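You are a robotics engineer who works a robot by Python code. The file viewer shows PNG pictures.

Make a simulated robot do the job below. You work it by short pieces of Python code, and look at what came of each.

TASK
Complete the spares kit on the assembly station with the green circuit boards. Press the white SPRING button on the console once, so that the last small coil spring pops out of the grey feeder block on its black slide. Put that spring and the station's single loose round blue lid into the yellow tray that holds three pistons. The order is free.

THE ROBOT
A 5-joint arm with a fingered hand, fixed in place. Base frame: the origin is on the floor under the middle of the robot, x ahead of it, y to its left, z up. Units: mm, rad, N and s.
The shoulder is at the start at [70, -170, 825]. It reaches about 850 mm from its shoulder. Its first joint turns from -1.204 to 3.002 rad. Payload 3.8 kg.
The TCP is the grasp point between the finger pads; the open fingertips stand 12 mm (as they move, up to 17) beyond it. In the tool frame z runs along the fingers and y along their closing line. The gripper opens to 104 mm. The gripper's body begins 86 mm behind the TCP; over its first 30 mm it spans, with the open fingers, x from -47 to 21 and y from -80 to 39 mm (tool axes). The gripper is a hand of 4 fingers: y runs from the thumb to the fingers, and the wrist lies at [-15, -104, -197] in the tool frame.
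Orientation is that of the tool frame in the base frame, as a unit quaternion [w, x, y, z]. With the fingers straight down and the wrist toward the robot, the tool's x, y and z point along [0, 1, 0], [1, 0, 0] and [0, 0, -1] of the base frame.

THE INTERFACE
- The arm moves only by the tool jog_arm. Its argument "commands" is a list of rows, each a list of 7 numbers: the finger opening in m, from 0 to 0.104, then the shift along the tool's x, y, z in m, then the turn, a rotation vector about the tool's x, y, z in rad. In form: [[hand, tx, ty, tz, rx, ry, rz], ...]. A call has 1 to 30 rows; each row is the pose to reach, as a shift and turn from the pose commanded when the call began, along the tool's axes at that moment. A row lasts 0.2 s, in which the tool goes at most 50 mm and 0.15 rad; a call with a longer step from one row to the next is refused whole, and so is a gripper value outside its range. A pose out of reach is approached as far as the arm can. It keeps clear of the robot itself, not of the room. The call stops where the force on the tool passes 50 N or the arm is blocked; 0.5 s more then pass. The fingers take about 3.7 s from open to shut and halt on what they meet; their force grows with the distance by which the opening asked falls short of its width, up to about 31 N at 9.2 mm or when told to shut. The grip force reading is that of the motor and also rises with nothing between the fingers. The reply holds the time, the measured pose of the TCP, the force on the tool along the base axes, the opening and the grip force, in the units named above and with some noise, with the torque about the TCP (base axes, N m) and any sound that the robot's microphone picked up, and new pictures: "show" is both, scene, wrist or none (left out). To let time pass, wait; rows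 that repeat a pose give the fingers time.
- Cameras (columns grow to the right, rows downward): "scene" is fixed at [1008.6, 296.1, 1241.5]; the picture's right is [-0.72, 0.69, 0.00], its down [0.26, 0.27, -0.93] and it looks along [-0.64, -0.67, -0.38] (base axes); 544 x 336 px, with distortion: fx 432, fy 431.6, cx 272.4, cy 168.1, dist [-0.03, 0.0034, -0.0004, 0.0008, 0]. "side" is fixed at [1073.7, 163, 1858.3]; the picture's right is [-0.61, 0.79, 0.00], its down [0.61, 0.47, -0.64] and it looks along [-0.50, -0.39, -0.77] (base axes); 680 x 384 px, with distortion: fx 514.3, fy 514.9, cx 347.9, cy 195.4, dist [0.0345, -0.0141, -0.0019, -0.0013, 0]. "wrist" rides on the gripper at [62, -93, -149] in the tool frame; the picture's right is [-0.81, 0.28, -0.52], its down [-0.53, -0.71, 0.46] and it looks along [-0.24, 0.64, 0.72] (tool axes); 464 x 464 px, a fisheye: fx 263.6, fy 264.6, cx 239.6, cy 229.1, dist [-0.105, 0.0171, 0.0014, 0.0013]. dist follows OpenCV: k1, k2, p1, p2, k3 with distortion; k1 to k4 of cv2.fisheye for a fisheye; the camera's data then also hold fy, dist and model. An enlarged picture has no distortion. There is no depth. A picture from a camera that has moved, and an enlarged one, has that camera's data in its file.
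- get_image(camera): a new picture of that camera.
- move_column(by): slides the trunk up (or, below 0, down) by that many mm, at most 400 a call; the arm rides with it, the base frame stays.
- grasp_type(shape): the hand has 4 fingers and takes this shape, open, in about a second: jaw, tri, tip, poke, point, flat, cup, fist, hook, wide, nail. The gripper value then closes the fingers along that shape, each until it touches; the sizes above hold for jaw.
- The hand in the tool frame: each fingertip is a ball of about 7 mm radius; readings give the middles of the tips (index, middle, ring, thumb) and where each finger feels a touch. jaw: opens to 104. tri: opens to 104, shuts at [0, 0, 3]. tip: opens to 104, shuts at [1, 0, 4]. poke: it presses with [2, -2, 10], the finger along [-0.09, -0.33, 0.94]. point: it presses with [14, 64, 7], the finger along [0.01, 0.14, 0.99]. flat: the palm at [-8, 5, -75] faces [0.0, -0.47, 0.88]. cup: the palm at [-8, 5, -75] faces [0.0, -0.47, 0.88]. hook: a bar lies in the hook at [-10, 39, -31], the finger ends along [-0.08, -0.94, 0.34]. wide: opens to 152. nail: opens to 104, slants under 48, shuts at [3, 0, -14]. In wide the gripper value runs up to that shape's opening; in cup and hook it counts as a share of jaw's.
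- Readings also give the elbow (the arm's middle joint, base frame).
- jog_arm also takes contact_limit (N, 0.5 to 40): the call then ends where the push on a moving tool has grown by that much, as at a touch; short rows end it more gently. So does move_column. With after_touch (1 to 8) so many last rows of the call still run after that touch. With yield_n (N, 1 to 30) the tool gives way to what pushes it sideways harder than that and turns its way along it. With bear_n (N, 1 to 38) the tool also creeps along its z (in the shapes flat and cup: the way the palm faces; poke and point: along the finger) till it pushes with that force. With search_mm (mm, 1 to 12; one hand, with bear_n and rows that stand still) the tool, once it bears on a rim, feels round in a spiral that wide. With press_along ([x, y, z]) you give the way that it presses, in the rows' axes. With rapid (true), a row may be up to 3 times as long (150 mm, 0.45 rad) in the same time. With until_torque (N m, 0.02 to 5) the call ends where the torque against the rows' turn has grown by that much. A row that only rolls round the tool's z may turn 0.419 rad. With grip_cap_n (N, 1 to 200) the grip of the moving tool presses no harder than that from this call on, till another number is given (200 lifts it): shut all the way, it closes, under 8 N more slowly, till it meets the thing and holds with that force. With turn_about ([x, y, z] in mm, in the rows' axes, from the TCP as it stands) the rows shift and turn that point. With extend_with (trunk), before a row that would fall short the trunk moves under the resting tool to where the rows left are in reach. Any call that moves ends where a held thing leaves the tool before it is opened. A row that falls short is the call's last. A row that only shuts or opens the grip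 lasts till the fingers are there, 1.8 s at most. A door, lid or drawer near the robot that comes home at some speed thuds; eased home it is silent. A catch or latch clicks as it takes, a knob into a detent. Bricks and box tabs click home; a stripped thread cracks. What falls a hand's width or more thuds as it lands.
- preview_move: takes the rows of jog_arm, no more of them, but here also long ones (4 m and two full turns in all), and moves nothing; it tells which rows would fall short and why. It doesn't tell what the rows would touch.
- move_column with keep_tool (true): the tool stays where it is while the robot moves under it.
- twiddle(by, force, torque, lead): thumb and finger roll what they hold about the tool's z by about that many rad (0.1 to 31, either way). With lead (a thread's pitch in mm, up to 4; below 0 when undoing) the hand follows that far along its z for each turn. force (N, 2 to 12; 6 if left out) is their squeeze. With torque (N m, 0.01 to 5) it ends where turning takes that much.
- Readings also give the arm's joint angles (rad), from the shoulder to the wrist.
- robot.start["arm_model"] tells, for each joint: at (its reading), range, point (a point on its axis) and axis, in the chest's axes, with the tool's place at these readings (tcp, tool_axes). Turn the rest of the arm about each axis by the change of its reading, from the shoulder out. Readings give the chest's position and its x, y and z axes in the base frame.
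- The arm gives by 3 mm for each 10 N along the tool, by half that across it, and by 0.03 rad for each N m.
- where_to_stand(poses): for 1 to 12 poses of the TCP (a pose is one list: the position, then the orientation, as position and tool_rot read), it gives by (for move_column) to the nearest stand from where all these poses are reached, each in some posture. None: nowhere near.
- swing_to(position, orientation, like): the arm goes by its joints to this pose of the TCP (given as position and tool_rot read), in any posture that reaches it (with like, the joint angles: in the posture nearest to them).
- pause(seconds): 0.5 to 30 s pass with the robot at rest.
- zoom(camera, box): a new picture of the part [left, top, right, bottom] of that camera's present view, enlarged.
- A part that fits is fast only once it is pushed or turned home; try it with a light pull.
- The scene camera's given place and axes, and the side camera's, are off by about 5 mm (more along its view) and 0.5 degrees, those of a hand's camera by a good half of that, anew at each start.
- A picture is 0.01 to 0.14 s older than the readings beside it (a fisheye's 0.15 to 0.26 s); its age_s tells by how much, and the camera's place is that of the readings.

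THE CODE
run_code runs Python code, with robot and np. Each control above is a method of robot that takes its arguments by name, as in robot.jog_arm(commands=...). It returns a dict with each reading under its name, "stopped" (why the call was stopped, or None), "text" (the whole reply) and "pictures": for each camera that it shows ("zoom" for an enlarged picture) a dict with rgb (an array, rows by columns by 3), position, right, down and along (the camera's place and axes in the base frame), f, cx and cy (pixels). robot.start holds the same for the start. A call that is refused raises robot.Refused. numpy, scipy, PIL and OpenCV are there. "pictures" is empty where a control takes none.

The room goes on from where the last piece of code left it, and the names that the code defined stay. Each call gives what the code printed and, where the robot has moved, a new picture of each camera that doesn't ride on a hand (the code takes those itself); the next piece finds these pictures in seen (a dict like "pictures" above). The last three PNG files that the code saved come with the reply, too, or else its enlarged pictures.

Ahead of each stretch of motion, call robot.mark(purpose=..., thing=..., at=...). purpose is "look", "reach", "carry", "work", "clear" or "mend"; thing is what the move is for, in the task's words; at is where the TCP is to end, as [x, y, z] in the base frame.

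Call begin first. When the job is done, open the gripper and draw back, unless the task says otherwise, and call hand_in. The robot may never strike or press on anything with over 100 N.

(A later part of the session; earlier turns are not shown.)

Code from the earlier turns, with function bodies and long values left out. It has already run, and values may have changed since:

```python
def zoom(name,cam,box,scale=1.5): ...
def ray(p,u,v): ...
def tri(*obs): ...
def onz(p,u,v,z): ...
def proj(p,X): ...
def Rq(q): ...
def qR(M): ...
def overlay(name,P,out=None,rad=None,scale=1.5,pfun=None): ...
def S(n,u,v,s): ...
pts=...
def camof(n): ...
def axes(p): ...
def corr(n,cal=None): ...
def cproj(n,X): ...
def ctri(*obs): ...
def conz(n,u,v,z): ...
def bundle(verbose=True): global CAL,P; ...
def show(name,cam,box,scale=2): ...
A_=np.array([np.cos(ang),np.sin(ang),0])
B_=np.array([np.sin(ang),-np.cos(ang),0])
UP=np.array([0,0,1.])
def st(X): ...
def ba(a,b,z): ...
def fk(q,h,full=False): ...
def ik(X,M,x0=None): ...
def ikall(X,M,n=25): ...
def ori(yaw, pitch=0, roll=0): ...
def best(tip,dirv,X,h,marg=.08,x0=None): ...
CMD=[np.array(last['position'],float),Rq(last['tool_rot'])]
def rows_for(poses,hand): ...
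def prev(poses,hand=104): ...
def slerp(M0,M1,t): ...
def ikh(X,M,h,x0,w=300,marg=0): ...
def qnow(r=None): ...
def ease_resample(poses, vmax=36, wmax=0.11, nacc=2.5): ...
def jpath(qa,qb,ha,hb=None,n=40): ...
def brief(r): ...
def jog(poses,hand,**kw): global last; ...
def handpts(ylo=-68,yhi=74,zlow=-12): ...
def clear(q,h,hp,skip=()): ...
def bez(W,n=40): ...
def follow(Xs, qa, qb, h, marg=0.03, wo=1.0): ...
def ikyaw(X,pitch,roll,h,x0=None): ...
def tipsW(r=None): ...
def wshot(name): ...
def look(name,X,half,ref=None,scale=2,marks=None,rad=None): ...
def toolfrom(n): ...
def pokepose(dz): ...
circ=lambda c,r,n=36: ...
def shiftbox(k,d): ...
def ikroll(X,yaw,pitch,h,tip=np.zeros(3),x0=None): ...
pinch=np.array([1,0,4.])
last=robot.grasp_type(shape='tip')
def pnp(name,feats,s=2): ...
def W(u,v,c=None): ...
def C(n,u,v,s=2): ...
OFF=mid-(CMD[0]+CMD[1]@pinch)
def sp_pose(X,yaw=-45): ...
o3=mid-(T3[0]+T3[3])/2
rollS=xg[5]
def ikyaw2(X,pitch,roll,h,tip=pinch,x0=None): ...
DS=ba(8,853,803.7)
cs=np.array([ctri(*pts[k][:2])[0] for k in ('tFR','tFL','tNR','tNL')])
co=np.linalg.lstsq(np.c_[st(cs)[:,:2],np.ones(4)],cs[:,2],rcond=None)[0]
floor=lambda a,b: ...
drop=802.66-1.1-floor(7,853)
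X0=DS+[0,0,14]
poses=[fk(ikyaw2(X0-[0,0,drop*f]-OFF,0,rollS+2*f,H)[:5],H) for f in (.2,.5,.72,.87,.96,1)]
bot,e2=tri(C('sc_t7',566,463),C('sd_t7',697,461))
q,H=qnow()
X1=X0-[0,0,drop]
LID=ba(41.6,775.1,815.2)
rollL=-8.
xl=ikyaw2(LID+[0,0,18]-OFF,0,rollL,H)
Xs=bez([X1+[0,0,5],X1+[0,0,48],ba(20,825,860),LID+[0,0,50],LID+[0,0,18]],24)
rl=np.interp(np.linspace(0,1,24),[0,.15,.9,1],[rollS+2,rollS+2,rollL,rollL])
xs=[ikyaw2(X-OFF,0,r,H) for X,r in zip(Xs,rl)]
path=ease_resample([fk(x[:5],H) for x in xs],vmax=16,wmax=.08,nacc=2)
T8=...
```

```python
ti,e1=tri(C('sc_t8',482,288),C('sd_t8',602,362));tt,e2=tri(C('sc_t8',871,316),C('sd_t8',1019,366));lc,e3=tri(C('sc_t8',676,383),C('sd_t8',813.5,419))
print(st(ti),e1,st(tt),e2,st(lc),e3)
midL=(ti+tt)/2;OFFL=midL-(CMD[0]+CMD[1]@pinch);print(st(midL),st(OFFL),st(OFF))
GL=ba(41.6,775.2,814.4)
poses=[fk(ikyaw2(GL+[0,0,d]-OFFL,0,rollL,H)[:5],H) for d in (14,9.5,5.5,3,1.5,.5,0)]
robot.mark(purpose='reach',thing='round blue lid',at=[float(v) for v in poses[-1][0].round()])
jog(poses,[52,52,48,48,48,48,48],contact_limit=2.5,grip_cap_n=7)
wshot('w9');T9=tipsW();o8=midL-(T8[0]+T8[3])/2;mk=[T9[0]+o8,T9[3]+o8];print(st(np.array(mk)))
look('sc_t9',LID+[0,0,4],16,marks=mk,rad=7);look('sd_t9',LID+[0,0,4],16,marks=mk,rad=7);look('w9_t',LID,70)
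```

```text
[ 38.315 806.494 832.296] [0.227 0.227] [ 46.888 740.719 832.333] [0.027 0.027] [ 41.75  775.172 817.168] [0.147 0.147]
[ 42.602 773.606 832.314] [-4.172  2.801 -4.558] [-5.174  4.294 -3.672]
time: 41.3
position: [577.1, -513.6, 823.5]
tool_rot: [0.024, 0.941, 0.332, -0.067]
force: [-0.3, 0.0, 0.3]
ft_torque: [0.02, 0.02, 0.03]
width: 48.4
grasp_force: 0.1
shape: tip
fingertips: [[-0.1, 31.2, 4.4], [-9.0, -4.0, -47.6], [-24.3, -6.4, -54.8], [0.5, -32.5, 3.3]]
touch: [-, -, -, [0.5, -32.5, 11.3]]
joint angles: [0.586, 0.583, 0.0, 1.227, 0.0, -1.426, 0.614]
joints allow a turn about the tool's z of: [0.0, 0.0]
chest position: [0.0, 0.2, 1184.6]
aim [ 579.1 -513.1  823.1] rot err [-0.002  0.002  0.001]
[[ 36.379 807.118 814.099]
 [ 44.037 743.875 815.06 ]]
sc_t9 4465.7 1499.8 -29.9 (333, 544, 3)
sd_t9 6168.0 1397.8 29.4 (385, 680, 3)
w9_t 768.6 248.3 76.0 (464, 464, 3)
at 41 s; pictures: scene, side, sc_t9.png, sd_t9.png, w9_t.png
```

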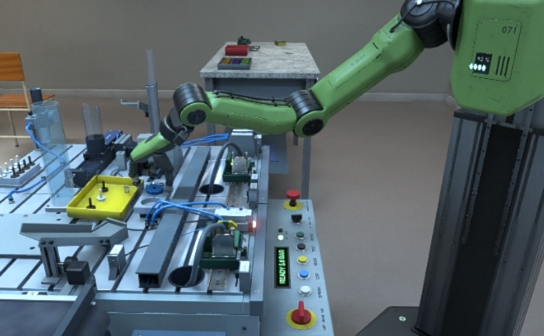

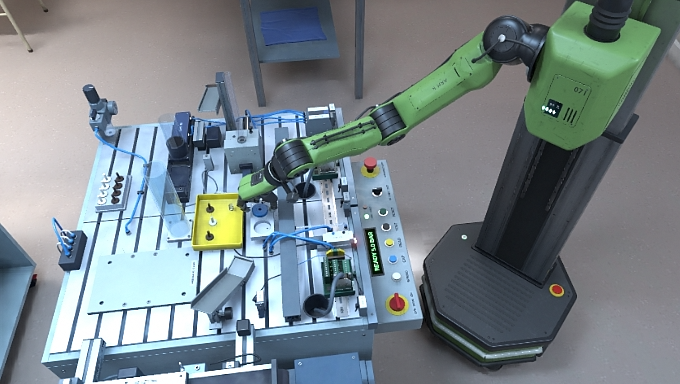

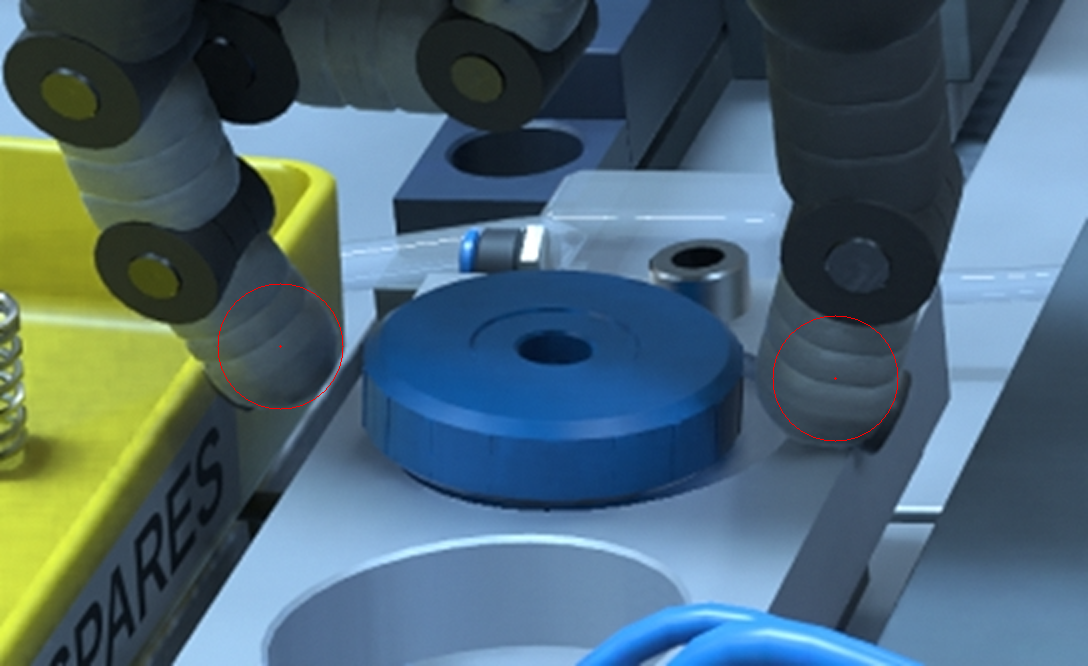

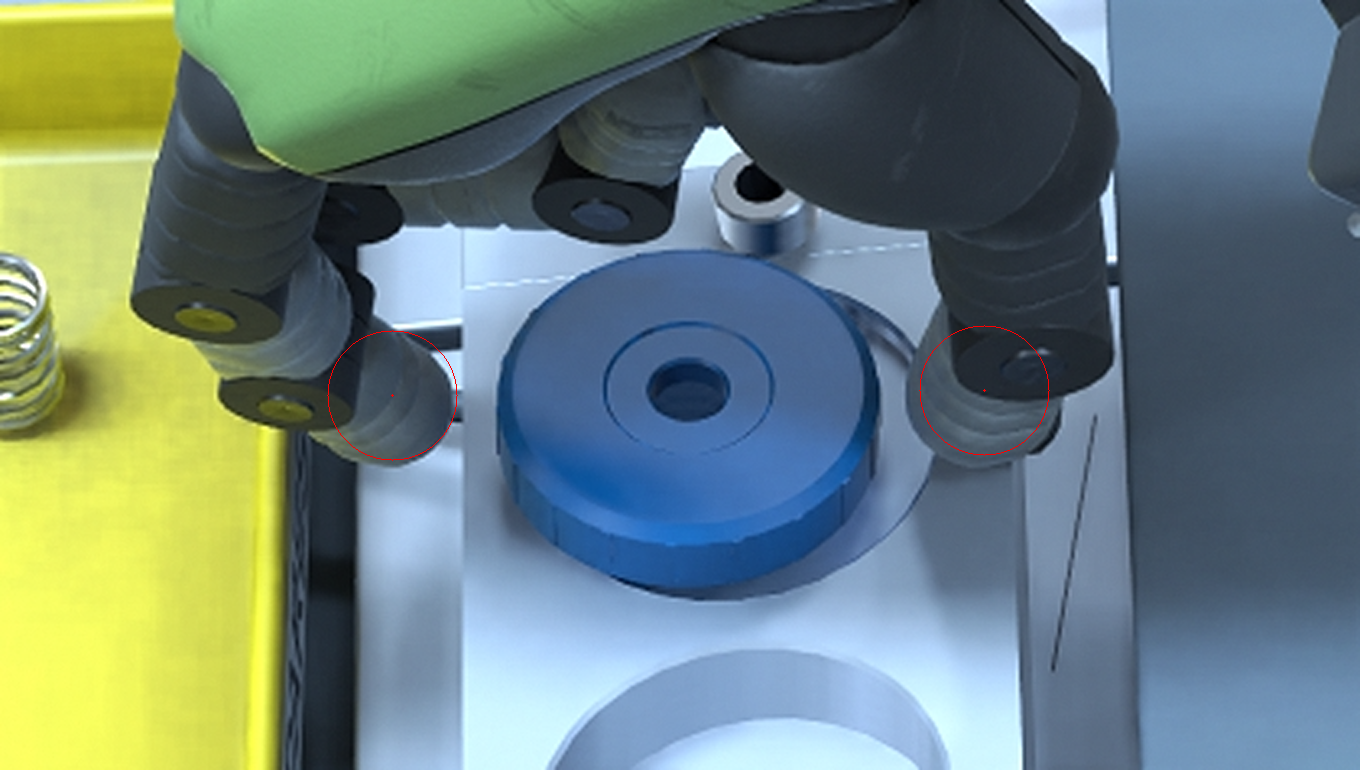

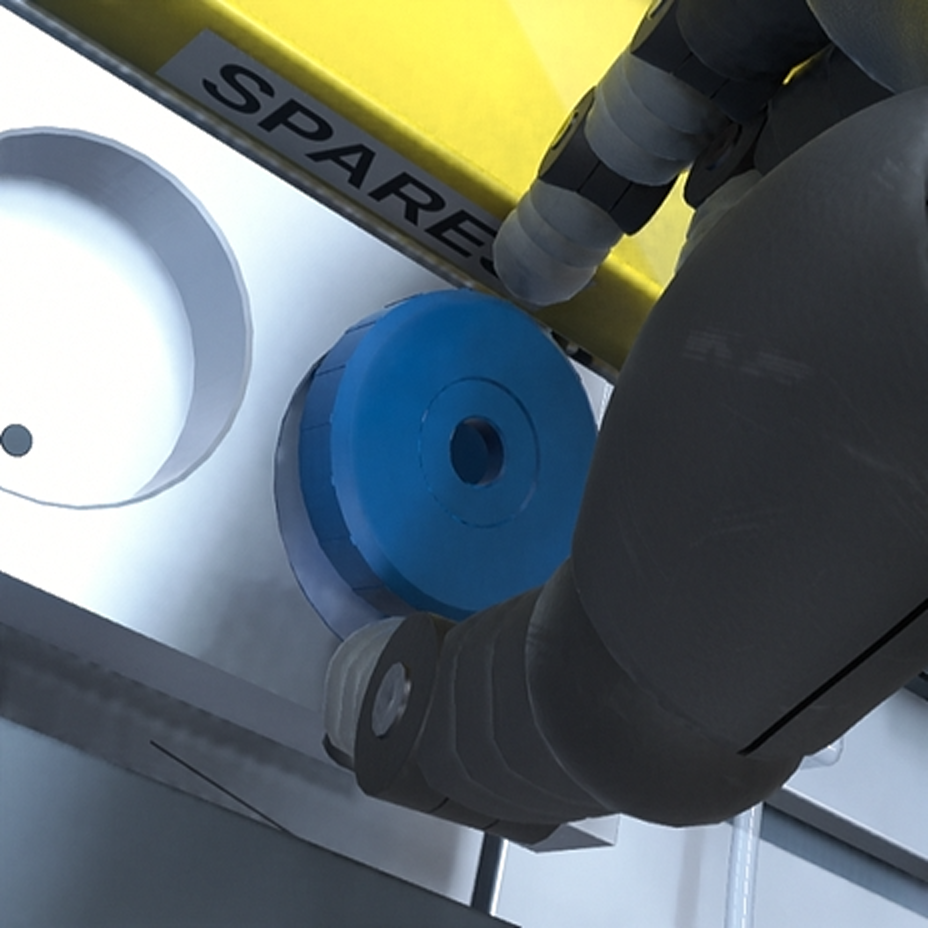

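```python
jog([(CMD[0].copy(),CMD[1].copy())],0,grip_cap_n=7)
wshot('w10')
look('sc_t10',LID+[0,0,4],16);look('sd_t10',LID+[0,0,4],16);look('w10_t',LID,70)
```

```text
time: 42.8
position: [578.8, -513.9, 824.0]
tool_rot: [0.024, 0.941, 0.332, -0.066]
force: [0.2, 1.0, 1.3]
mean force: [0.11, -0.04, 0.76]
ft_torque: [-0.01, -0.06, 0.0]
width: 36.6
grasp_force: 7.2
shape: tip
fingertips: [[0.8, 23.2, 4.1], [-8.0, -3.8, -52.0], [-24.3, -7.2, -59.9], [0.5, -30.4, 2.5]]
touch: [[-0.6, 25.1, 11.3], -, -, [-2.2, -33.0, 10.3]]
joint angles: [0.585, 0.583, 0.0, 1.23, 0.0, -1.426, 0.616]
joints allow a turn about the tool's z of: [0.0, 0.0]
chest position: [-0.1, 0.5, 1184.6]
aim [ 579.1 -513.1  823.1] rot err [-0.002 -0.     0.001]
sc_t10 4465.7 1499.8 -29.9 (333, 544, 3)
sd_t10 6168.0 1397.8 29.4 (385, 680, 3)
w10_t 226.7 -22.5 -22.5 (464, 464, 3)
at 43 s; pictures: scene, side, sc_t10.png, sd_t10.png, w10_t.png
```

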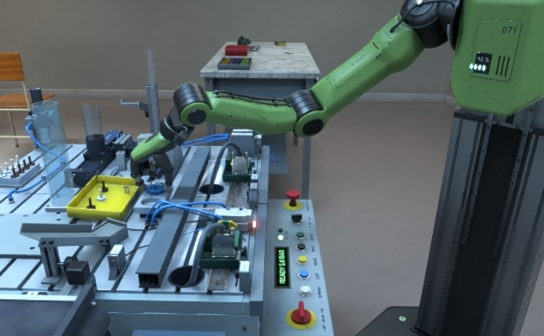

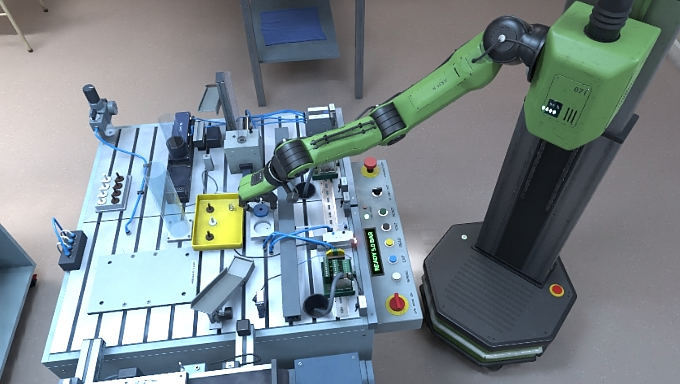

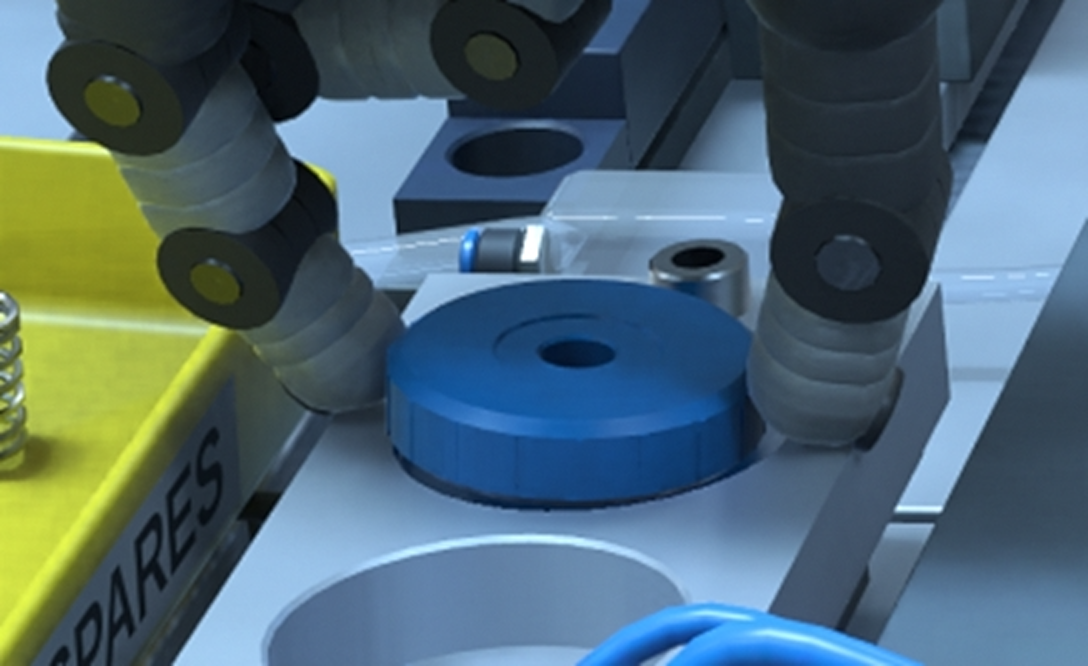

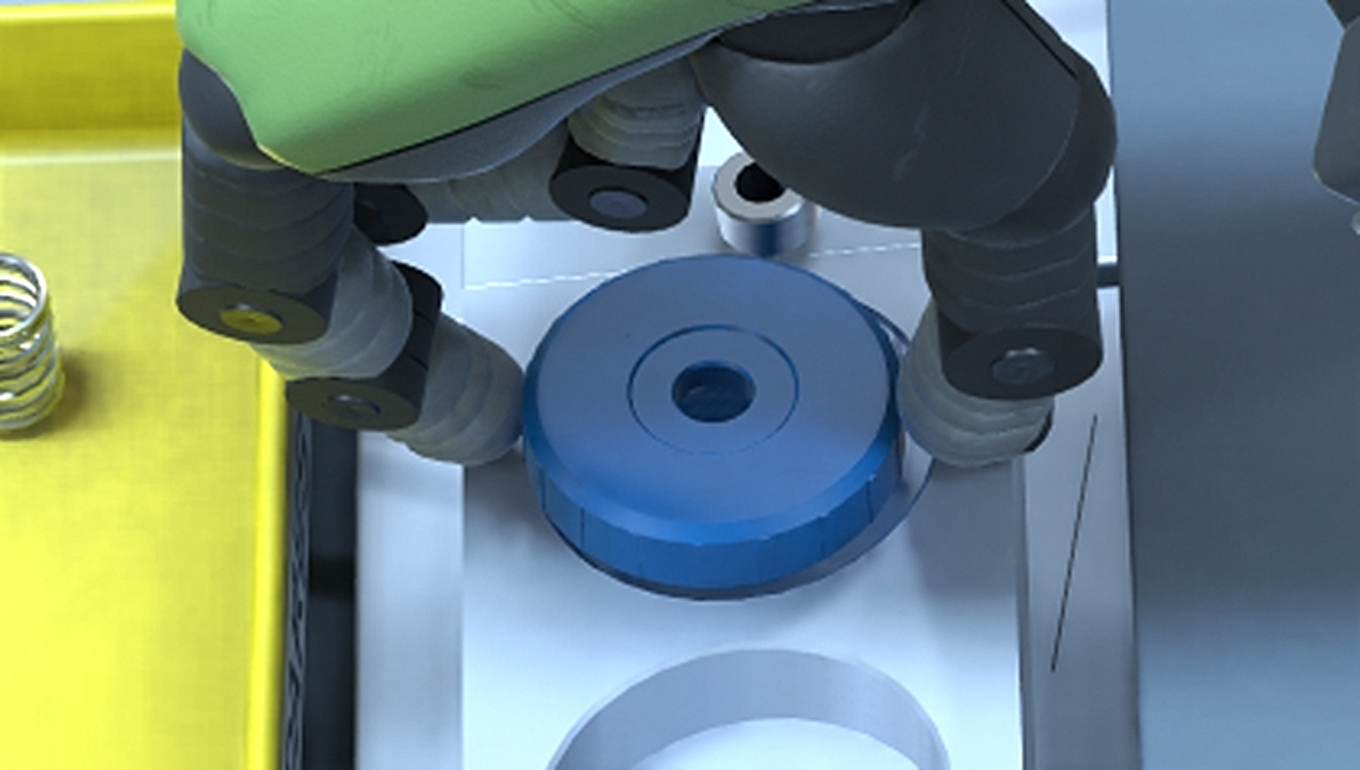

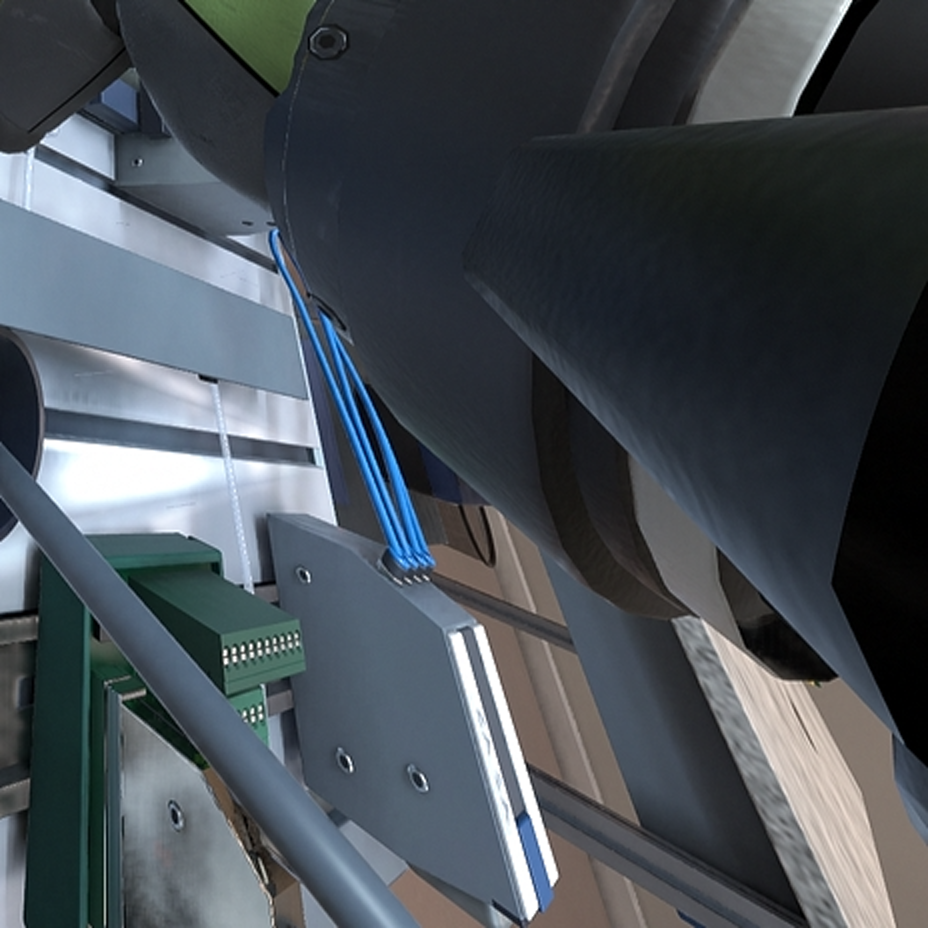

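```python
FM=np.array([(0,30,4,7.5),(2,38,-9,9),(3.5,40.5,-21,9),(5,43,-33,10),(.5,-31.5,3,8.7),(0,-34,-6,9),(0,-37,-16,9.7),(0,-42,-50,12),(-8,2,-31,9),(-12,28,-26,10),(-33,25,-33,10)])
pins=np.array([st(ctri(*pts[k][:2])[0]) for k in ('p1','p2','p3')])
def trayclear(a,b,roll=rollL,pitch=0):
    X=ba(a,b,floor(a,b)+7.5)
    x=ikyaw2(X-OFFL,pitch,roll,H,x0=[.95,.55,.5,-.95,.3,-38]);p,m=fk(x[:5],H)
    s=st(p+OFFL+FM[:,:3]@m.T);r=FM[:,3];d={}
    wall=822.1+1.5+(s[:,0]-54)*.0236
    d['wall']=(np.hypot(np.maximum(s[:,1]-wall,0),np.maximum(s[:,2]-805.5,0))-r).min()
    d['pin']=min((np.linalg.norm(np.c_[s[:,:2]-pn[:2],np.maximum(s[:,2]-pn[2],0)],axis=1)-r-3).min() for pn in pins)
    d['disc']=min((np.hypot(np.maximum(np.linalg.norm(s[:,:2]-pn[:2]-[-.5,1.2],axis=1)-10.3,0),np.maximum(s[:,2]-(pn[2]-22),0))-r).min() for pn in pins)
    d['lid']=min(np.linalg.norm([a,b]-pn[:2]-[-.5,1.2])-30.3 for pn in pins)
    return min(d.values()),{k:round(float(v),1) for k,v in d.items()},x.round(2)
res=[]
for a in range(56,90,3):
    for b in range(858,880,3):
        try: res.append((*trayclear(a,b),a,b))
        except AssertionError: pass
res.sort(key=lambda t:-t[0])
for r in res[:8]: print(r)
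```

```text
(np.float64(-5.306865578905558), {'wall': -5.3, 'pin': 3.0, 'disc': 2.4, 'lid': 9.6}, array([  1.1 ,   0.53,   0.23,  -0.77,   0.16, -35.12]), 65, 861)
(np.float64(-5.327504569684265), {'wall': -5.3, 'pin': -0.2, 'disc': -3.7, 'lid': 7.8}, array([  1.06,   0.54,   0.3 ,  -0.81,   0.19, -36.75]), 59, 861)
(np.float64(-5.3290402666713135), {'wall': -5.3, 'pin': 1.1, 'disc': -0.8, 'lid': 8.6}, array([  1.08,   0.54,   0.27,  -0.79,   0.18, -36.02]), 62, 861)
(np.float64(-5.468216051324589), {'wall': -5.5, 'pin': 2.4, 'disc': 5.8, 'lid': 10.8}, array([  1.13,   0.53,   0.17,  -0.73,   0.13, -34.03]), 68, 861)
(np.float64(-6.177370029735899), {'wall': -5.3, 'pin': -0.6, 'disc': -6.2, 'lid': 7.2}, array([  1.05,   0.54,   0.32,  -0.82,   0.21, -37.42]), 56, 861)
(np.float64(-8.40232432878122), {'wall': -8.4, 'pin': 0.3, 'disc': -4.7, 'lid': 10.2}, array([  1.  ,   0.54,   0.41,  -0.88,   0.24, -38.53]), 56, 858)
(np.float64(-8.402364411162011), {'wall': -8.4, 'pin': -4.3, 'disc': 1.4, 'lid': 18.3}, array([  1.12,   0.52,   0.2 ,  -0.74,   0.13, -32.94]), 80, 858)
(np.float64(-8.430871695528708), {'wall': -8.4, 'pin': 1.5, 'disc': -2.5, 'lid': 10.7}, array([  1.01,   0.54,   0.39,  -0.87,   0.23, -37.97]), 59, 858)
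at 43 s; pictures: none, as the robot has not moved
```

```python
Hnow=qnow()[1];H=Hnow-35
res=[]
for a in range(20,108,2):
    for b in range(862,882,2):
        try: res.append((*trayclear(a,b),a,b))
        except AssertionError: pass
res.sort(key=lambda t:-t[0])
for r in res[:10]: print(r)
H=Hnow
o10=o8
for nm,o in [('idxPIP',[C('sc_t9',70,95),C('sd_t9',207,317)]),('idxDIP',[C('sc_t9',154,274),C('sd_t9',287,407)]),('thIP',[C('sc_t9',858,265),C('sd_t9',1034,367)]),('idxPIP',[C('sc_t10',112,100),C('sd_t10',252,318)]),('idxDIP',[C('sc_t10',216,282),C('sd_t10',354,405)]),('thIP',[C('sc_t10',847,262),C('sd_t10',1023,365)]),('lid',[C('sc_t10',576,353),C('sd_t10',713,391)])]:
    X,e=tri(*o);print(nm,st(X).round(1),e.round(1),(CMD[1].T@(X-o8-last['position'])).round(1))
```

```text
(np.float64(3.7024132709405873), {'wall': 4.1, 'pin': 4.3, 'disc': 3.7, 'lid': 5.5}, array([  1.03,   0.59,   0.46,  -0.97,   0.26, -42.6 ]), 28, 870)
(np.float64(3.505485601312074), {'wall': 6.1, 'pin': 3.9, 'disc': 3.5, 'lid': 4.0}, array([  1.05,   0.59,   0.42,  -0.95,   0.24, -41.95]), 28, 872)
(np.float64(2.8818639791537244), {'wall': 3.4, 'pin': 3.5, 'disc': 4.3, 'lid': 2.9}, array([  1.14,   0.54,   0.27,  -0.85,   0.13, -34.85]), 68, 870)
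(np.float64(2.483979841433456), {'wall': 7.7, 'pin': 3.7, 'disc': 3.6, 'lid': 2.5}, array([  1.08,   0.6 ,   0.37,  -0.92,   0.22, -41.18]), 28, 874)
(np.float64(2.408251805781857), {'wall': 4.0, 'pin': 5.9, 'disc': 2.4, 'lid': 4.3}, array([  1.03,   0.59,   0.46,  -0.97,   0.26, -42.26]), 30, 870)
(np.float64(2.386866128944341), {'wall': 6.0, 'pin': 5.5, 'disc': 2.4, 'lid': 2.7}, array([  1.05,   0.59,   0.42,  -0.94,   0.24, -41.6 ]), 30, 872)
(np.float64(2.0732022687348284), {'wall': 2.1, 'pin': 3.8, 'disc': 2.2, 'lid': 8.3}, array([  1.01,   0.6 ,   0.5 ,  -1.  ,   0.29, -43.51]), 26, 868)
(np.float64(2.0328557793972646), {'wall': 2.0, 'pin': 5.1, 'disc': 4.1, 'lid': 7.1}, array([  1.01,   0.59,   0.5 ,  -1.  ,   0.28, -43.17]), 28, 868)
(np.float64(1.9939720164017913), {'wall': 2.0, 'pin': 6.1, 'disc': 2.6, 'lid': 6.0}, array([  1.01,   0.59,   0.5 ,  -0.99,   0.28, -42.84]), 30, 868)
(np.float64(1.8581205444926745), {'wall': 3.4, 'pin': 2.6, 'disc': 2.1, 'lid': 1.9}, array([  1.13,   0.55,   0.29,  -0.86,   0.14, -35.37]), 66, 870)
idxPIP [ 54.1 820.4 852.3] [0. 0.] [ 12.5  41.2 -35.4]
idxDIP [ 47.9 816.  828.2] [0. 0.] [  9.2  37.5 -10.7]
thIP [ 57.5 736.6 835.2] [0. 0.] [  9.  -42.5 -17.7]
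idxPIP [ 54.6 815.8 852. ] [0. 0.] [ 12.4  36.6 -35.1]
idxDIP [ 48.  809.2 827.4] [0.2 0.2] [ 8.6 30.7 -9.8]
thIP [ 57.3 737.8 835.5] [0. 0.] [  9.  -41.3 -18. ]
lid [ 42.  772.6 816.6] [0.1 0.1] [ 0.3 -5.   2.3]
at 43 s; pictures: none, as the robot has not moved
```

```python
def seg(a,b,r,n=4): return [tuple(np.array(a)+(np.array(b)-np.array(a))*t)+(r,) for t in np.linspace(0,1,n)]
FM=np.array(seg((0,29.5,4.3),(1.7,36.3,-10.5),7.8)+seg((1.7,36.3,-10.5),(4,40.5,-35.3),8.6)+seg((.5,-31,3.2),(.5,-41.5,-18),8.6,6)+seg((.5,-41.5,-18),(0,-42,-50),9.8)+[(-8,2,-31,9),(-12,28,-26,10),(-33,25,-33,10)])
lid_n=CMD[1].T@UP; lid_c=np.array([.3,-1.5,2.3])-lid_n*9.3   # middle of the lid's underside, tool frame
fn=-co[0]*A_-co[1]*B_+UP;fn/=np.linalg.norm(fn)
def lidpose(a,b,roll,pitch,h,dz=0,x0=[.95,.55,.5,-.95,.2,-35]):
    x=ikyaw2(ba(a,b,floor(a,b)+3)-OFFL,pitch,roll,h,tip=lid_c,x0=x0);p,m=fk(x[:5],h)
    tilt=np.arccos((m@lid_n)@fn)
    lift=max(19*np.sin(tilt),-((FM[:,:3]-lid_c)@m.T@fn-FM[:,3]+.6).min())
    x=ikyaw2(ba(a,b,floor(a,b)+lift+dz)-OFFL,pitch,roll,h,tip=lid_c,x0=x)
    return x,np.degrees(tilt),lift
def trayclear(a,b,roll,pitch,h):
    x,tilt,lift=lidpose(a,b,roll,pitch,h);p,m=fk(x[:5],h)
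    s=st(p+OFFL+FM[:,:3]@m.T);r=FM[:,3];d={}
    wall=822.1+1.5+(s[:,0]-54)*.0236
    d['wall']=(np.hypot(np.maximum(s[:,1]-wall,0),np.maximum(s[:,2]-(807.3-.0243*(s[:,0]+25)),0))-r).min()
    d['wall2']=min((np.hypot(np.maximum(128-s[:,0],0),np.maximum(s[:,2]-808,0))-r).min(),126-a-20)
    d['pin']=min((np.linalg.norm(np.c_[s[:,:2]-pn[:2],np.maximum(s[:,2]-pn[2],0)],axis=1)-r-3).min() for pn in pins)
    d['disc']=min((np.hypot(np.maximum(np.linalg.norm(s[:,:2]-pn[:2]-[-.5,1.2],axis=1)-10.3,0),np.maximum(s[:,2]-(pn[2]-22),0))-r).min() for pn in pins)
    d['lid']=min(np.linalg.norm([a,b]-pn[:2]-[-.5,1.2])-30.3 for pn in pins)
    d['spring']=np.hypot(a-7,b-853)-26
    return round(float(min(d.values())),1),{k:round(float(v),1) for k,v in d.items()},x.round(2),round(tilt,1),round(lift,1)
for h,roll,pitch in [(Hnow,-14,0),(Hnow,-18,0),(Hnow,-24,0),(Hnow-50,-8,0),(Hnow-50,-8,-5),(Hnow-70,-8,-8),(Hnow-50,-14,-4),(Hnow-50,-16,0),(Hnow-80,-14,-4)]:
    res=[]
    for a in (60,63,66,69,72,75,97,100,103):
        for b in range(859,875,2):
            try: res.append((*trayclear(a,b,roll,pitch,h),a,b))
            except AssertionError: pass
    res.sort(key=lambda t:-t[0]);print(round(h),roll,pitch,res[:1])
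```

```text
1185 -14 0 [(-1.6, {'wall': -1.6, 'wall2': 39.3, 'pin': 3.7, 'disc': 2.5, 'lid': 4.2, 'spring': 28.3}, array([  1.14,   0.53,   0.16,  -0.7 ,  -0.05, -25.9 ]), np.float64(4.3), np.float64(1.4), 60, 865)]
1185 -18 0 [(-0.2, {'wall': 1.0, 'wall2': 34.9, 'pin': -0.2, 'disc': 5.1, 'lid': 2.2, 'spring': 28.8}, array([  1.06,   0.53,   0.3 ,  -0.75,  -0.11, -21.77]), np.float64(7.7), np.float64(2.5), 60, 867)]
1185 -24 0 [(0.0, {'wall': 0.0, 'wall2': 29.2, 'pin': 0.3, 'disc': 5.5, 'lid': 4.2, 'spring': 28.3}, array([  0.93,   0.52,   0.54,  -0.83,  -0.19, -15.8 ]), np.float64(13.3), np.float64(4.4), 60, 865)]
1135 -8 0 [(2.6, {'wall': 3.8, 'wall2': 37.0, 'pin': 4.0, 'disc': 3.1, 'lid': 2.6, 'spring': 38.6}, array([  1.15,   0.55,   0.33,  -0.9 ,   0.13, -35.11]), np.float64(3.4), np.float64(1.4), 69, 871)]
1135 -8 -5 []
1115 -8 -8 []
1135 -14 -4 [(1.9, {'wall': 1.9, 'wall2': 37.9, 'pin': 2.1, 'disc': 2.7, 'lid': 4.2, 'spring': 28.3}, array([  1.21,   0.55,   0.23,  -0.9 ,  -0.1 , -25.57]), np.float64(7.3), np.float64(3.3), 60, 865)]
1135 -16 0 [(0.4, {'wall': 0.4, 'wall2': 38.9, 'pin': 3.0, 'disc': 2.0, 'lid': 2.2, 'spring': 28.8}, array([  1.02,   0.55,   0.56,  -1.  ,  -0.  , -27.27]), np.float64(6.1), np.float64(2.0), 60, 867)]
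1105 -14 -4 [(1.7, {'wall': 3.7, 'wall2': 38.8, 'pin': 3.0, 'disc': 1.7, 'lid': 2.2, 'spring': 28.8}, array([  1.18,   0.56,   0.39,  -1.03,  -0.08, -27.09]), np.float64(7.4), np.float64(3.4), 60, 867)]
at 43 s; pictures: none, as the robot has not moved
```

```python
for h,roll,pitch in [(Hnow-45,-8,0),(Hnow-45,-5,0),(Hnow-60,-5,0),(Hnow-80,-5,0),(Hnow-80,-2,0),(Hnow-45,-5,2),(Hnow-90,-5,-3)]:
    res=[]
    for a in (67,68.5,70,71.5,73,74.5):
        for b in range(867,874,1):
            try: res.append((*trayclear(a,b,roll,pitch,h),a,b))
            except AssertionError: pass
    res.sort(key=lambda t:-t[0]);print(round(h),roll,pitch,res[:1], clear(res[0][2][:5],h,handpts(-55,50)) if res else None)
```

```text
1140 -8 0 [(2.8, {'wall': 2.8, 'wall2': 37.5, 'pin': 4.2, 'disc': 3.8, 'lid': 3.2, 'spring': 37.8}, array([  1.14,   0.55,   0.33,  -0.89,   0.14, -35.23]), np.float64(3.4), np.float64(1.4), 68.5, 870)] (21, 'bigtube')
1140 -5 0 [(3.2, {'wall': 3.9, 'wall2': 36.0, 'pin': 4.7, 'disc': 4.4, 'lid': 3.2, 'spring': 39.5}, array([  1.17,   0.55,   0.26,  -0.86,   0.19, -38.59]), np.float64(5.7), np.float64(1.9), 70, 871)] (22, 'hoses')
1125 -5 0 [(3.6, {'wall': 3.8, 'wall2': 34.5, 'pin': 5.2, 'disc': 3.6, 'lid': 4.1, 'spring': 41.0}, array([  1.14,   0.55,   0.38,  -0.96,   0.23, -39.86]), np.float64(5.6), np.float64(1.9), 71.5, 871)] (22, 'hoses')
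1105 -5 0 [(3.7, {'wall': 3.7, 'wall2': 34.5, 'pin': 4.8, 'disc': 4.1, 'lid': 4.1, 'spring': 41.0}, array([  1.13,   0.56,   0.47,  -1.04,   0.24, -40.74]), np.float64(5.6), np.float64(1.9), 71.5, 871)] (24, 'bigtube')
1105 -2 0 [(3.9, {'wall': 4.0, 'wall2': 31.5, 'pin': 3.9, 'disc': 4.0, 'lid': 6.0, 'spring': 43.9}, array([  1.12,   0.56,   0.48,  -1.05,   0.33, -45.02]), np.float64(8.1), np.float64(2.7), 74.5, 871)] (25, 'hoses')
1140 -5 2 [(3.3, {'wall': 3.5, 'wall2': 34.5, 'pin': 5.4, 'disc': 4.1, 'lid': 3.3, 'spring': 41.2}, array([  1.07,   0.55,   0.44,  -0.93,   0.27, -40.28]), np.float64(4.9), np.float64(1.6), 71.5, 872)] (22, 'hoses')
1095 -5 -3 [(4.2, {'wall': 4.4, 'wall2': 36.0, 'pin': 4.8, 'disc': 4.2, 'lid': 4.8, 'spring': 39.0}, array([  1.26,   0.56,   0.28,  -1.01,   0.14, -38.01]), np.float64(7.6), np.float64(3.1), 70, 869)] (21, 'hoses')
at 43 s; pictures: none, as the robot has not moved
```

```python
HT=Hnow-60
xT,tilt,lift=lidpose(71,871,-6,0,HT)
robot.mark(purpose='carry',thing='round blue lid',at=[float(v) for v in fk(xT[:5],HT)[0].round()])
poses=[fk(ikyaw2(GL+[0,0,d]-OFFL,0,rollL,H)[:5],H) for d in (2,6,12,18)]
jog(poses,0)
wshot('wa')
look('sc_ta',LID+[0,0,18],16);look('sd_ta',LID+[0,0,18],16);look('wa_t',LID+[0,0,18],70)
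```

```text
time: 44.0
position: [578.4, -512.5, 841.4]
tool_rot: [0.024, 0.943, 0.324, -0.065]
force: [-0.1, -0.1, -0.1]
ft_torque: [0.01, -0.02, 0.0]
width: 33.5
grasp_force: 6.7
shape: tip
fingertips: [[0.9, 21.1, 3.6], [-8.0, -2.2, -57.5], [-24.8, -5.3, -65.9], [-0.5, -29.1, 2.8]]
touch: [[0.8, 16.3, 3.6], -, -, [-0.1, -23.7, 6.2]]
joint angles: [0.606, 0.59, 0.0, 1.257, 0.0, -1.475, 0.616]
joints allow a turn about the tool's z of: [0.0, 0.0]
chest position: [0.0, 0.3, 1184.6]
aim [ 579.1 -513.1  841.1] rot err [-0.002 -0.003 -0.   ]
sc_ta 4465.7 1499.8 32.3 (333, 544, 3)
sd_ta 6194.0 1408.2 77.0 (385, 680, 3)
wa_t 766.6 237.4 70.1 (464, 464, 3)
at 44 s; pictures: scene, side, sc_ta.png, sd_ta.png, wa_t.png
```

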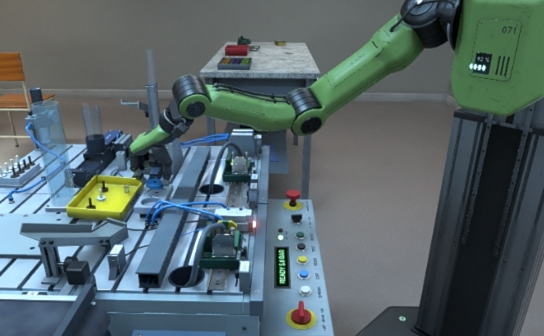

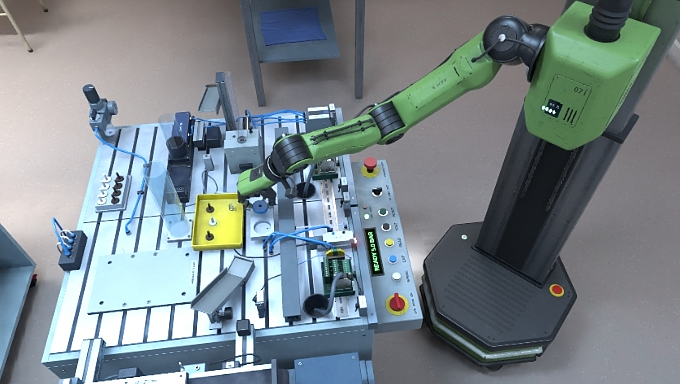

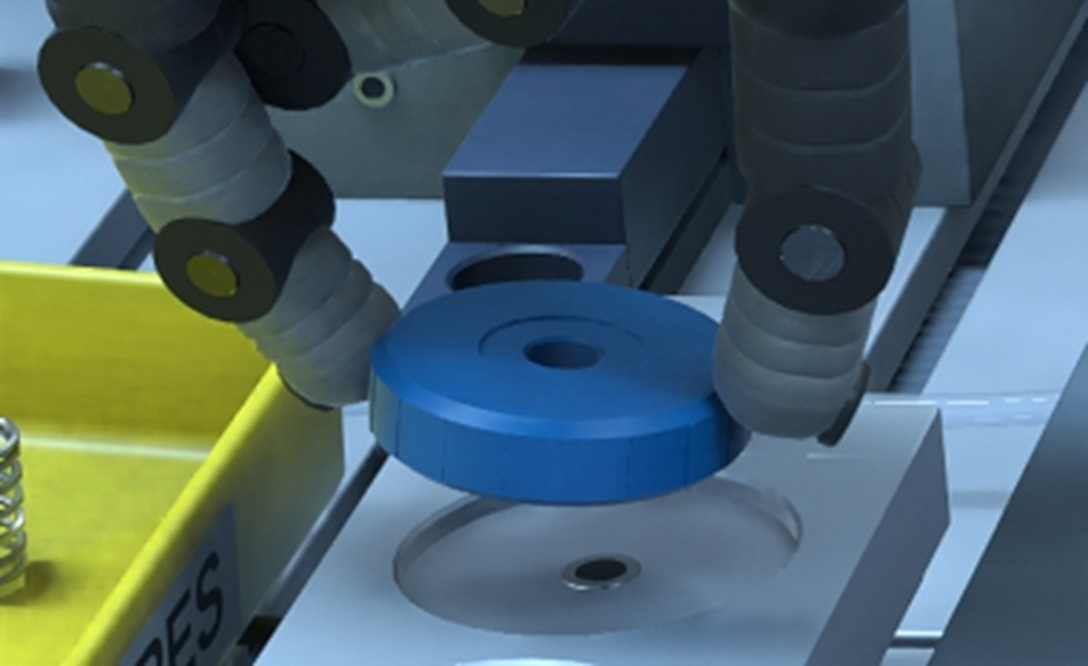

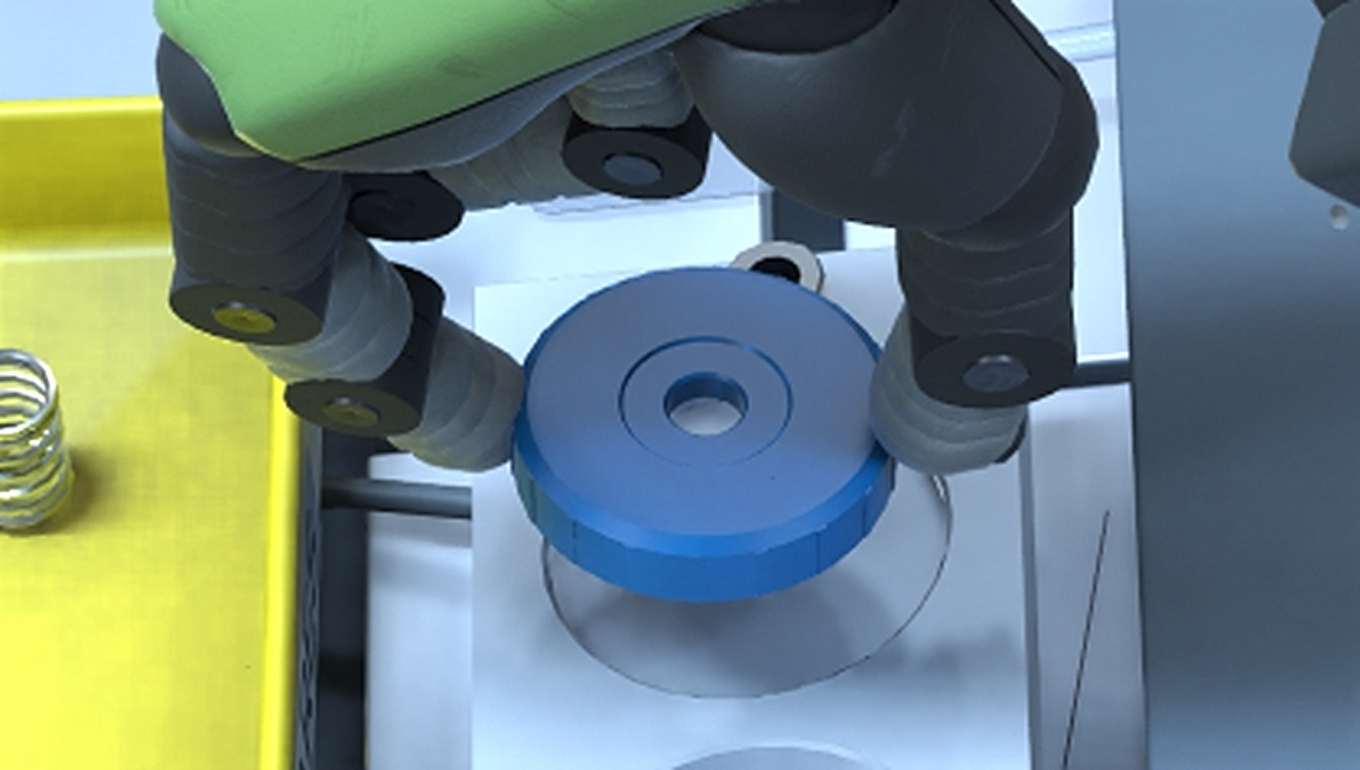

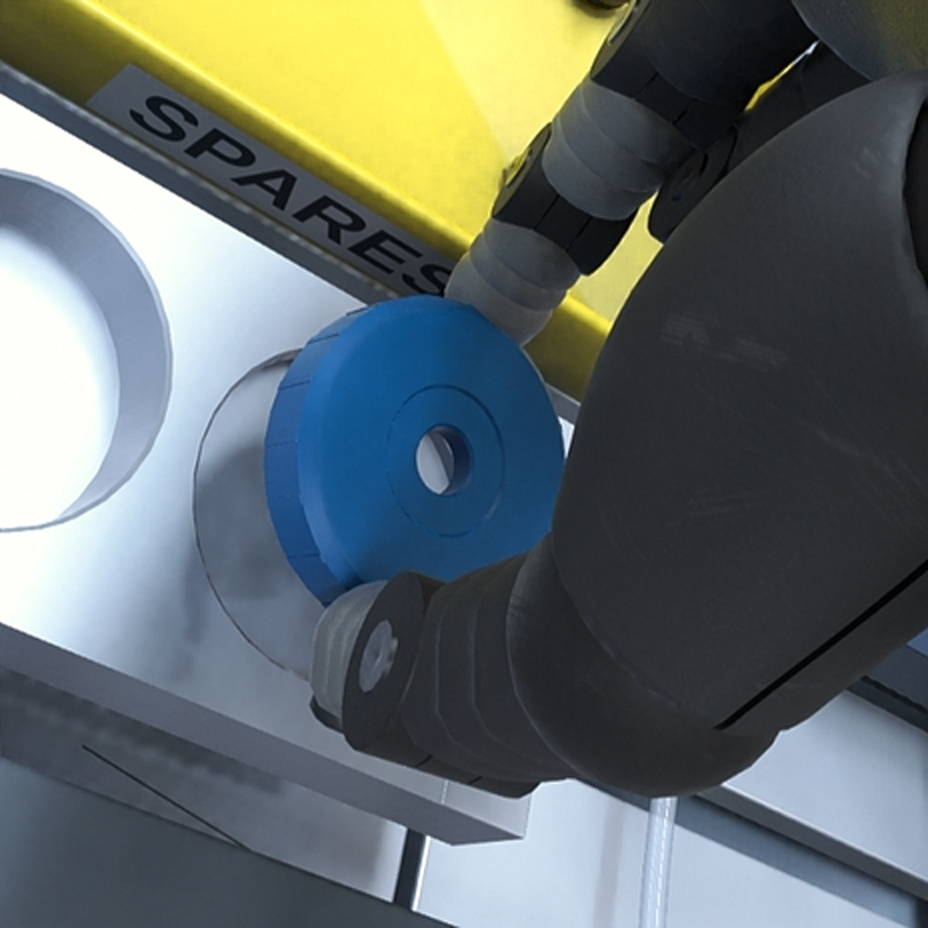

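```python
xh=lidpose(71,871,-6,0,HT,dz=18)[0];ph,mh=fk(xh[:5],Hnow);Xh=ph+mh@pinch+OFFL;print(st(Xh))
Xs=bez([GL+[0,0,18],GL+[0,0,48],ba(58,830,878),Xh],20)
xs=[ikyaw2(X-OFFL,0,r,Hnow) for X,r in zip(Xs,np.linspace(rollL,-6,20))]
print(xs[-1],xh,min(clear(x[:5],Hnow,handpts(-55,50)) for x in xs))
path=ease_resample([fk(x[:5],Hnow) for x in xs],vmax=14,wmax=.07,nacc=2.5)
pv=prev(path,0)
if 'every row is in reach' in pv['text']:
    jog(path,0)
    if not last['stopped'] and last['width']>28:
        p_before=np.array(last['position'])
        last=robot.move_column(by=-60,contact_limit=4);brief(last)
        H=qnow()[1];CMD[0]=CMD[0]+[0,0,H-Hnow]
    DL=ba(71,871,795)
    wshot('wb')
    look('sc_tb',DL+[0,0,14],22);look('sd_tb',DL+[0,0,14],22);look('wb_t',DL+[0,0,12],85)
```

```text
[ 71.341 872.473 874.259]
[  1.125   0.557   0.465  -1.034   0.211 -39.225] [  1.125   0.557   0.465  -1.034   0.211 -39.225] (22, 'hoses')
every row is in reach
fingertips at the last pose, as now bent (base frame): [[685.0, -574.0, 880.0], [664.0, -561.0, 942.0], [653.0, -572.0, 951.0], [645.0, -543.0, 881.0]]
time: 46.7
position: [667.3, -559.9, 882.9]
tool_rot: [0.022, 0.903, 0.427, -0.046]
force: [-0.4, -0.4, -0.3]
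ft_torque: [-0.03, -0.02, 0.01]
width: 29.5
grasp_force: 6.5
shape: tip
fingertips: [[1.7, 13.1, 2.0], [-7.5, -2.6, -58.9], [-24.6, -3.3, -65.5], [1.9, -20.5, 1.9]]
joint angles: [1.124, 0.557, 0.0, 0.469, 0.0, -1.037, 0.215]
joints allow a turn about the tool's z of: [0.0, 0.0]
chest position: [0.0, 0.2, 1184.6]
aim [ 669.  -560.8  882.9] rot err [ 0.002 -0.002 -0.003]
time: 47.4
position: [667.2, -560.0, 882.8]
tool_rot: [0.023, 0.903, 0.426, -0.046]
force: [0.2, -0.3, -0.2]
ft_torque: [0.01, -0.01, 0.01]
width: 4.6
grasp_force: 0.1
shape: tip
fingertips: [[2.3, 8.6, 4.2], [-7.8, -4.2, -47.6], [-24.4, -7.0, -54.9], [0.6, -13.7, 2.3]]
joint angles: [1.122, 0.559, 0.0, 0.471, 0.0, -1.038, 0.216]
chest position: [0.0, 0.2, 1184.6]
stopped: the held thing left the tool; the commanded pose is now the measured one
sc_tb 3237.2 1507.8 -44.7 (333, 544, 3)
sd_tb 4502.7 1438.2 -57.6 (385, 680, 3)
wb_t 536.6 366.6 43.5 (464, 464, 3)
at 47 s; pictures: scene, side, sc_tb.png, sd_tb.png, wb_t.png
```

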